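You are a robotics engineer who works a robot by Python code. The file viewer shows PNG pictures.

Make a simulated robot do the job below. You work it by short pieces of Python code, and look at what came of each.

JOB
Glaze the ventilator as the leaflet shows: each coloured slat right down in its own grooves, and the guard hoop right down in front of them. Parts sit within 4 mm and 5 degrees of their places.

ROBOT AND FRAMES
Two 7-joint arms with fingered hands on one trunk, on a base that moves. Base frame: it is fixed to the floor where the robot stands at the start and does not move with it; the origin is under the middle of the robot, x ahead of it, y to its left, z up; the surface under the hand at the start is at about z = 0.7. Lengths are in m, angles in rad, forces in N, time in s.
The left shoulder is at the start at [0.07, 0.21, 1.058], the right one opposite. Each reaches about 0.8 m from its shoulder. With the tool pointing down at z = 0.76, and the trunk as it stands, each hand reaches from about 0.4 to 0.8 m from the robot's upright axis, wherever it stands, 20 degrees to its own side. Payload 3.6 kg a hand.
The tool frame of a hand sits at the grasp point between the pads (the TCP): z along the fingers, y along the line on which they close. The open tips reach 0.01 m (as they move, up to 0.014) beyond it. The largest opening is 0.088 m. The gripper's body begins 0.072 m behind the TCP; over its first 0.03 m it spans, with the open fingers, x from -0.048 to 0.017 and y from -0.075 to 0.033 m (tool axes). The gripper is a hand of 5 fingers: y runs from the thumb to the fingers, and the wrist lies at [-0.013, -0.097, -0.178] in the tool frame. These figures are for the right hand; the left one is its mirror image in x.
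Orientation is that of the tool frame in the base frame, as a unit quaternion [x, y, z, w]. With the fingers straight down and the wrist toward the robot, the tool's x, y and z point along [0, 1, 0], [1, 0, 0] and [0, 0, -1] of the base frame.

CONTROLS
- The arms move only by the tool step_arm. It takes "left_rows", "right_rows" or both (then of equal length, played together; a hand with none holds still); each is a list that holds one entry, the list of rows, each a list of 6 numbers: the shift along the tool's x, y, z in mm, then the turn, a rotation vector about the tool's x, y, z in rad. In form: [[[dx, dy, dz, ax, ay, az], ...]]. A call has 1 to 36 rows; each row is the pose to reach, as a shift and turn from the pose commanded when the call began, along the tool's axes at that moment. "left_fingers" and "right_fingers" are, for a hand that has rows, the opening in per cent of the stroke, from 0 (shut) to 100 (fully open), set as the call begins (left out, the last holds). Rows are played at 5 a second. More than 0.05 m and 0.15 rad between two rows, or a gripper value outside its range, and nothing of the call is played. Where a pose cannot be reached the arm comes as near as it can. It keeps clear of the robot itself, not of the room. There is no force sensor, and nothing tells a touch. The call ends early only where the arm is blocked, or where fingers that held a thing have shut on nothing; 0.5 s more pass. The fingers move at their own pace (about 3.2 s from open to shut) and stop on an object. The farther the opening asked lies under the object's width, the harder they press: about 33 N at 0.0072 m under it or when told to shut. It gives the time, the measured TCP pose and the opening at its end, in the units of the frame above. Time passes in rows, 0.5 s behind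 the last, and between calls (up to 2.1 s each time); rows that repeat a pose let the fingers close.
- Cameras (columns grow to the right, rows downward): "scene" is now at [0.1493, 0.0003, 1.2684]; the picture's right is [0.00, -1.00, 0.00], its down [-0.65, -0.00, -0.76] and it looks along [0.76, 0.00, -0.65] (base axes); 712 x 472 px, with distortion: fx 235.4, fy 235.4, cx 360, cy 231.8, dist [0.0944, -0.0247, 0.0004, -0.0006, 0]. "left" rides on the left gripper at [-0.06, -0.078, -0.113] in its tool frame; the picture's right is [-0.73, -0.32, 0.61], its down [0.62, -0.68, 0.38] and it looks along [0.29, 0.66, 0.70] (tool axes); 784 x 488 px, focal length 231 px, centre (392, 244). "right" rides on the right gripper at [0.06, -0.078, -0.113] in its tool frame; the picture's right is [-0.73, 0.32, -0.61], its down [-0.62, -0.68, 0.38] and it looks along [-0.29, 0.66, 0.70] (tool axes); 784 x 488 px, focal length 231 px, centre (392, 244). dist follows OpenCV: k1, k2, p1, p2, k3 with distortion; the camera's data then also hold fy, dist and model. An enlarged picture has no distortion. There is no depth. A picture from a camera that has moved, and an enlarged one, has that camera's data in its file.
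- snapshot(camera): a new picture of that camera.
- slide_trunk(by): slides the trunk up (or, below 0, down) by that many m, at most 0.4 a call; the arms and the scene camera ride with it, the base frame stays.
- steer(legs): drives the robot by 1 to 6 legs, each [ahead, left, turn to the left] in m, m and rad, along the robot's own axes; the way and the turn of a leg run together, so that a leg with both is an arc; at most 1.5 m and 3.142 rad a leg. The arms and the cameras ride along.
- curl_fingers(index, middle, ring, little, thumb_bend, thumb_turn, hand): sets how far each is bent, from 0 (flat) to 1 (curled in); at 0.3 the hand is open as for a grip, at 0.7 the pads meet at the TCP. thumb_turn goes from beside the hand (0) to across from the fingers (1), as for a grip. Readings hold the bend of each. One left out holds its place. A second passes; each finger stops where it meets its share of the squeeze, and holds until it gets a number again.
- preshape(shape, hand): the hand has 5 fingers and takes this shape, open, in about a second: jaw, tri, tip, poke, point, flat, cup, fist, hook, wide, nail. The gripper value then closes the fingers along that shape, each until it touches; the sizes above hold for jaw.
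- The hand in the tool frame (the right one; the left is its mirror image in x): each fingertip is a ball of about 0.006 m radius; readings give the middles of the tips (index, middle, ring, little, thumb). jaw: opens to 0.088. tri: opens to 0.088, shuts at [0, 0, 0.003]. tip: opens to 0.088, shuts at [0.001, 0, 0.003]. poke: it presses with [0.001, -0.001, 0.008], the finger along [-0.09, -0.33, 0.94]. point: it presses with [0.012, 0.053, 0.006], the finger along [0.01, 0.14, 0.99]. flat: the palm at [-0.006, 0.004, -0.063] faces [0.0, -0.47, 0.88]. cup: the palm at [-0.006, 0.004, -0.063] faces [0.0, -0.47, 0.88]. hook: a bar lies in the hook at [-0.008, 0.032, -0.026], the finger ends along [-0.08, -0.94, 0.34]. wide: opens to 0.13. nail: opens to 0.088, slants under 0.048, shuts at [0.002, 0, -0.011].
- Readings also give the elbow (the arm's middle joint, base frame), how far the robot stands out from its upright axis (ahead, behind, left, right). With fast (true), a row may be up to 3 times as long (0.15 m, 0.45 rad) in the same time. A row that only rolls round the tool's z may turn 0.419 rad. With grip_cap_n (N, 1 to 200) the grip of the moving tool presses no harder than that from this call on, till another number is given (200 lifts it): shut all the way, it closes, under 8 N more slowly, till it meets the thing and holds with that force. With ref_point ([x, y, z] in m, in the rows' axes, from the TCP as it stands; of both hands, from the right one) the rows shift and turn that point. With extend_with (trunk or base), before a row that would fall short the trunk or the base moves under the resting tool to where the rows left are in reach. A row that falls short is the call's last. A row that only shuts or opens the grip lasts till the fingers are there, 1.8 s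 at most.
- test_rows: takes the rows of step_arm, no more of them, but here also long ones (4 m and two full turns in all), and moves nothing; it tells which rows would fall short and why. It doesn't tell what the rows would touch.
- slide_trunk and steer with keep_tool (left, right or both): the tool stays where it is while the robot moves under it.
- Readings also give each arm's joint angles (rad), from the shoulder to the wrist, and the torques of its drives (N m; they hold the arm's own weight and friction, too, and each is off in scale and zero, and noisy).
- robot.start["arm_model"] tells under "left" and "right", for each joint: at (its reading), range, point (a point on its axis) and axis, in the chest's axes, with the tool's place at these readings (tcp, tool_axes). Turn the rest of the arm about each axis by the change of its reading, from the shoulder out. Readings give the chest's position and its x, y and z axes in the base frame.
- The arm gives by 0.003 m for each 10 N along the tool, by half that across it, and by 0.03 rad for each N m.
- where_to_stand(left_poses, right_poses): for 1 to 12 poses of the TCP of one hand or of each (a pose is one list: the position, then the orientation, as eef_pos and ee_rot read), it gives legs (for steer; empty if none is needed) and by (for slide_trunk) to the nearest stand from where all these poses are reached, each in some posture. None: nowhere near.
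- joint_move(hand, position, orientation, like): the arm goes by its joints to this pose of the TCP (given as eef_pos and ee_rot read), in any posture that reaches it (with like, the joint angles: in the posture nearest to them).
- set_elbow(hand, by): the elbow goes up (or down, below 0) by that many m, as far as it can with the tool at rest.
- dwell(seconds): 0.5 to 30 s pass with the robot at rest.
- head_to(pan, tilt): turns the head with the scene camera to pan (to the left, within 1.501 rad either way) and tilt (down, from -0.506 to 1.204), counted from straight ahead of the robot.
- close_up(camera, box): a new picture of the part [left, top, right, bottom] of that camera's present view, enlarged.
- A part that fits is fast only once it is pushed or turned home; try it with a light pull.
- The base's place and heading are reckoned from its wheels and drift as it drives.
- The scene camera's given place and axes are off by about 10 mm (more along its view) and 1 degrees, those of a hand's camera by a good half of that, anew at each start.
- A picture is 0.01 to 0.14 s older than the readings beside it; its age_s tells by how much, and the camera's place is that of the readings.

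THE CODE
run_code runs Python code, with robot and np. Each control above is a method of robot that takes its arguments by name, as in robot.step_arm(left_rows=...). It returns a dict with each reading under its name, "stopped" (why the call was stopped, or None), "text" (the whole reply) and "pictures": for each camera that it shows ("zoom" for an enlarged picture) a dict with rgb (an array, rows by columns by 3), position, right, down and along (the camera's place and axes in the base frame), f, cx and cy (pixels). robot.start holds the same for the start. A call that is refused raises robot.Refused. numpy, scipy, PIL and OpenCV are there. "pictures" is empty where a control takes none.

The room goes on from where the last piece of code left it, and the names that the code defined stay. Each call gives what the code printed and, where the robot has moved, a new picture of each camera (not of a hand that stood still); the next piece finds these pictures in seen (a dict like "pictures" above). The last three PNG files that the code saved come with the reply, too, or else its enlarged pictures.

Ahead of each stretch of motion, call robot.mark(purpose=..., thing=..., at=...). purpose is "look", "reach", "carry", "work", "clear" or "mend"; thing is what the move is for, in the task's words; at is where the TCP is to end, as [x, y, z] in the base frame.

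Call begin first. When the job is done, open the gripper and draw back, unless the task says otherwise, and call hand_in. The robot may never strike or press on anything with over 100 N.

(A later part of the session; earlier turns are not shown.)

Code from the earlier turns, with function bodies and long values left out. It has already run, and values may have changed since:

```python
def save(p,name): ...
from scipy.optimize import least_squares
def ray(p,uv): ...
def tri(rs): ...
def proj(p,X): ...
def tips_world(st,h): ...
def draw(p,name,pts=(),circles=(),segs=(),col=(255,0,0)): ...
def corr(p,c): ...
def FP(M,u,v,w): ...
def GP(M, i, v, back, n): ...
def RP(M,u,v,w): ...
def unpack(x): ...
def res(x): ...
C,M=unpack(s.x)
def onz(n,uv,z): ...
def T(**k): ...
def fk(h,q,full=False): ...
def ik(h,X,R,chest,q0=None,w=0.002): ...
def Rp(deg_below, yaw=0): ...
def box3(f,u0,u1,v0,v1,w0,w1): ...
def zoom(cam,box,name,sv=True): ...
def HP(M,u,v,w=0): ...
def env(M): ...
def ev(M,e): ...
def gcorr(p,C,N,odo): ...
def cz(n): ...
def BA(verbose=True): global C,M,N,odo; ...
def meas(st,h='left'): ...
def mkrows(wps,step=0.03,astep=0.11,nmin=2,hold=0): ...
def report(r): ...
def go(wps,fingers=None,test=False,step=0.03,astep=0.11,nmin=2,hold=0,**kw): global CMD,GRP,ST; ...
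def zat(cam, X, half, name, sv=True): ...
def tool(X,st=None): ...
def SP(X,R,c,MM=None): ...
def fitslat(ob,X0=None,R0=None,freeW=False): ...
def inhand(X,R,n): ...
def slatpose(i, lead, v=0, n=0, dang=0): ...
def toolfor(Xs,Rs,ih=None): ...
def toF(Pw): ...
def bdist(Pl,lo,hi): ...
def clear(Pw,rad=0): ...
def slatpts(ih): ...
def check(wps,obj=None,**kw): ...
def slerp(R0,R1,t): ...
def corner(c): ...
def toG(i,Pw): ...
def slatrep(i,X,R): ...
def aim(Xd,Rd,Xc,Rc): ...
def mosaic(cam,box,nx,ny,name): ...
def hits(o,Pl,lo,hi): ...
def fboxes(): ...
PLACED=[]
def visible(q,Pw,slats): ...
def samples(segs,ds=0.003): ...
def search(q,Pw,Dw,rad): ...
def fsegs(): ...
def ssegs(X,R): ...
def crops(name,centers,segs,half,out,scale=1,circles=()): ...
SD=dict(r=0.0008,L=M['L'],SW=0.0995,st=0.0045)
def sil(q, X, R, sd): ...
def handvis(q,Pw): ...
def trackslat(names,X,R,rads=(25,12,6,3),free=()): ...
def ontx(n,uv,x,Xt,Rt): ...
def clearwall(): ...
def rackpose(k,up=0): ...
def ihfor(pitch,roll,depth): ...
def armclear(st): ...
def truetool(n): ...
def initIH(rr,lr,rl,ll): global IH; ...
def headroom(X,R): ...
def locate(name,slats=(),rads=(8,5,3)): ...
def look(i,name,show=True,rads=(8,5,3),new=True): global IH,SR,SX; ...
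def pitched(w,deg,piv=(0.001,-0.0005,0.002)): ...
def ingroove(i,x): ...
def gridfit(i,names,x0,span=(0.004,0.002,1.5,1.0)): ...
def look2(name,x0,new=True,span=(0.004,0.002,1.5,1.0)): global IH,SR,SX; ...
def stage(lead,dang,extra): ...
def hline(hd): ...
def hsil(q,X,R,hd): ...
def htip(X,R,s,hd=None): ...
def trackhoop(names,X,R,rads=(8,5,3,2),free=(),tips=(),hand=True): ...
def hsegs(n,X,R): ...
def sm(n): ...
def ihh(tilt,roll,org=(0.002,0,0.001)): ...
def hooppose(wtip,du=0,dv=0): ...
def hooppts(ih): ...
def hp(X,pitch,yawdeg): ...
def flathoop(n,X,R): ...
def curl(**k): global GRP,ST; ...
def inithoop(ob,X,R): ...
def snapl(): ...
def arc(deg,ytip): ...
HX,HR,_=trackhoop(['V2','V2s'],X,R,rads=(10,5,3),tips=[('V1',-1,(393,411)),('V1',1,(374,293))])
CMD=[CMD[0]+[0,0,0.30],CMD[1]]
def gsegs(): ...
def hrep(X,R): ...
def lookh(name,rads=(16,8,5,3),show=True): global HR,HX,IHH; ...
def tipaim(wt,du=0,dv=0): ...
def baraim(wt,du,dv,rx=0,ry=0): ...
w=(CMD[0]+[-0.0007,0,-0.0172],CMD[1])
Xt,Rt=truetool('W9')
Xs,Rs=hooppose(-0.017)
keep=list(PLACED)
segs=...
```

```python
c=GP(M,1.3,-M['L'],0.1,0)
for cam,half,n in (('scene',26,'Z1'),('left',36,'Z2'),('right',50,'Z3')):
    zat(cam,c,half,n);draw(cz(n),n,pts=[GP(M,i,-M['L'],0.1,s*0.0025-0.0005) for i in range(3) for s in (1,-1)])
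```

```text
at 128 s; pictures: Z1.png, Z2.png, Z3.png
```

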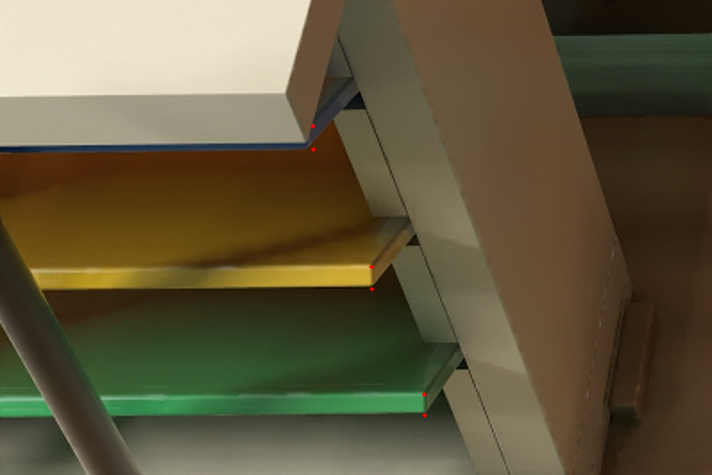

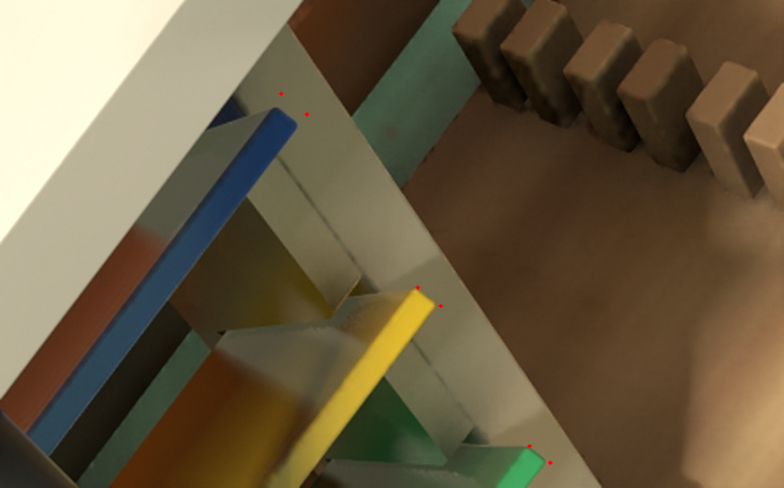

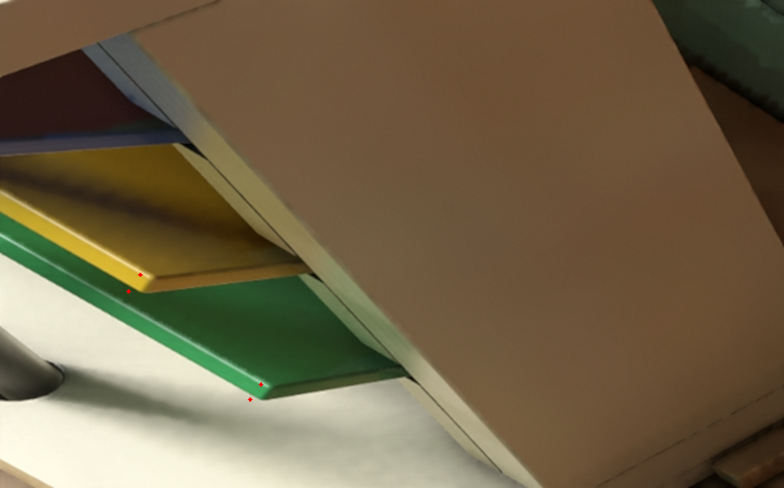

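```python
for i,(a,b) in enumerate([((424,412),(545,461)),((371,286.5),(435,305)),((309,148.5),(298,125))]):
    X,e=T(Z1=a,Z2=b);print(i,'v, back, n (mm)',np.round(toG(i,X)*1000,1),e)
zat('scene',GP(M,1.3,M['L'],0.1,0),26,'Z4');draw(cz('Z4'),'Z4',pts=[GP(M,i,v,0.1,-0.003) for i in range(3) for v in (M['L'],0.11,0.09)])
```

```text
0 v, back, n (mm) [-131.    99.4   -2.4] [0.1 0.1]
1 v, back, n (mm) [-130.9   99.4   -2.6] [0.2 0.2]
2 v, back, n (mm) [-129.7   98.1   -3.4] [0.1 0.1]
at 128 s; pictures: Z4.png
```

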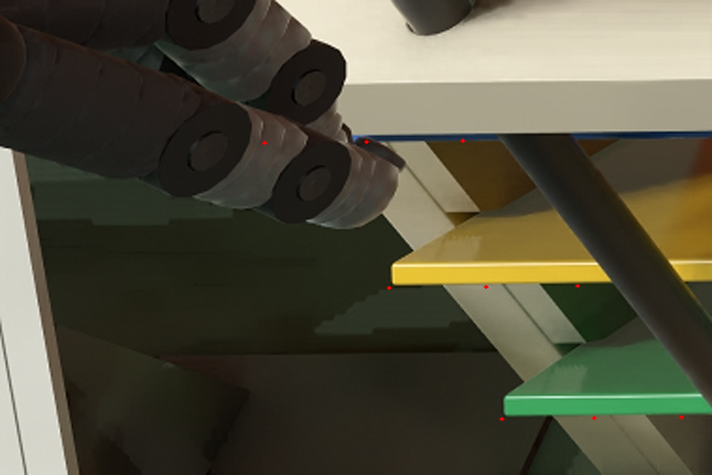

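Request:
hand_in()

```text
Handed in.
```

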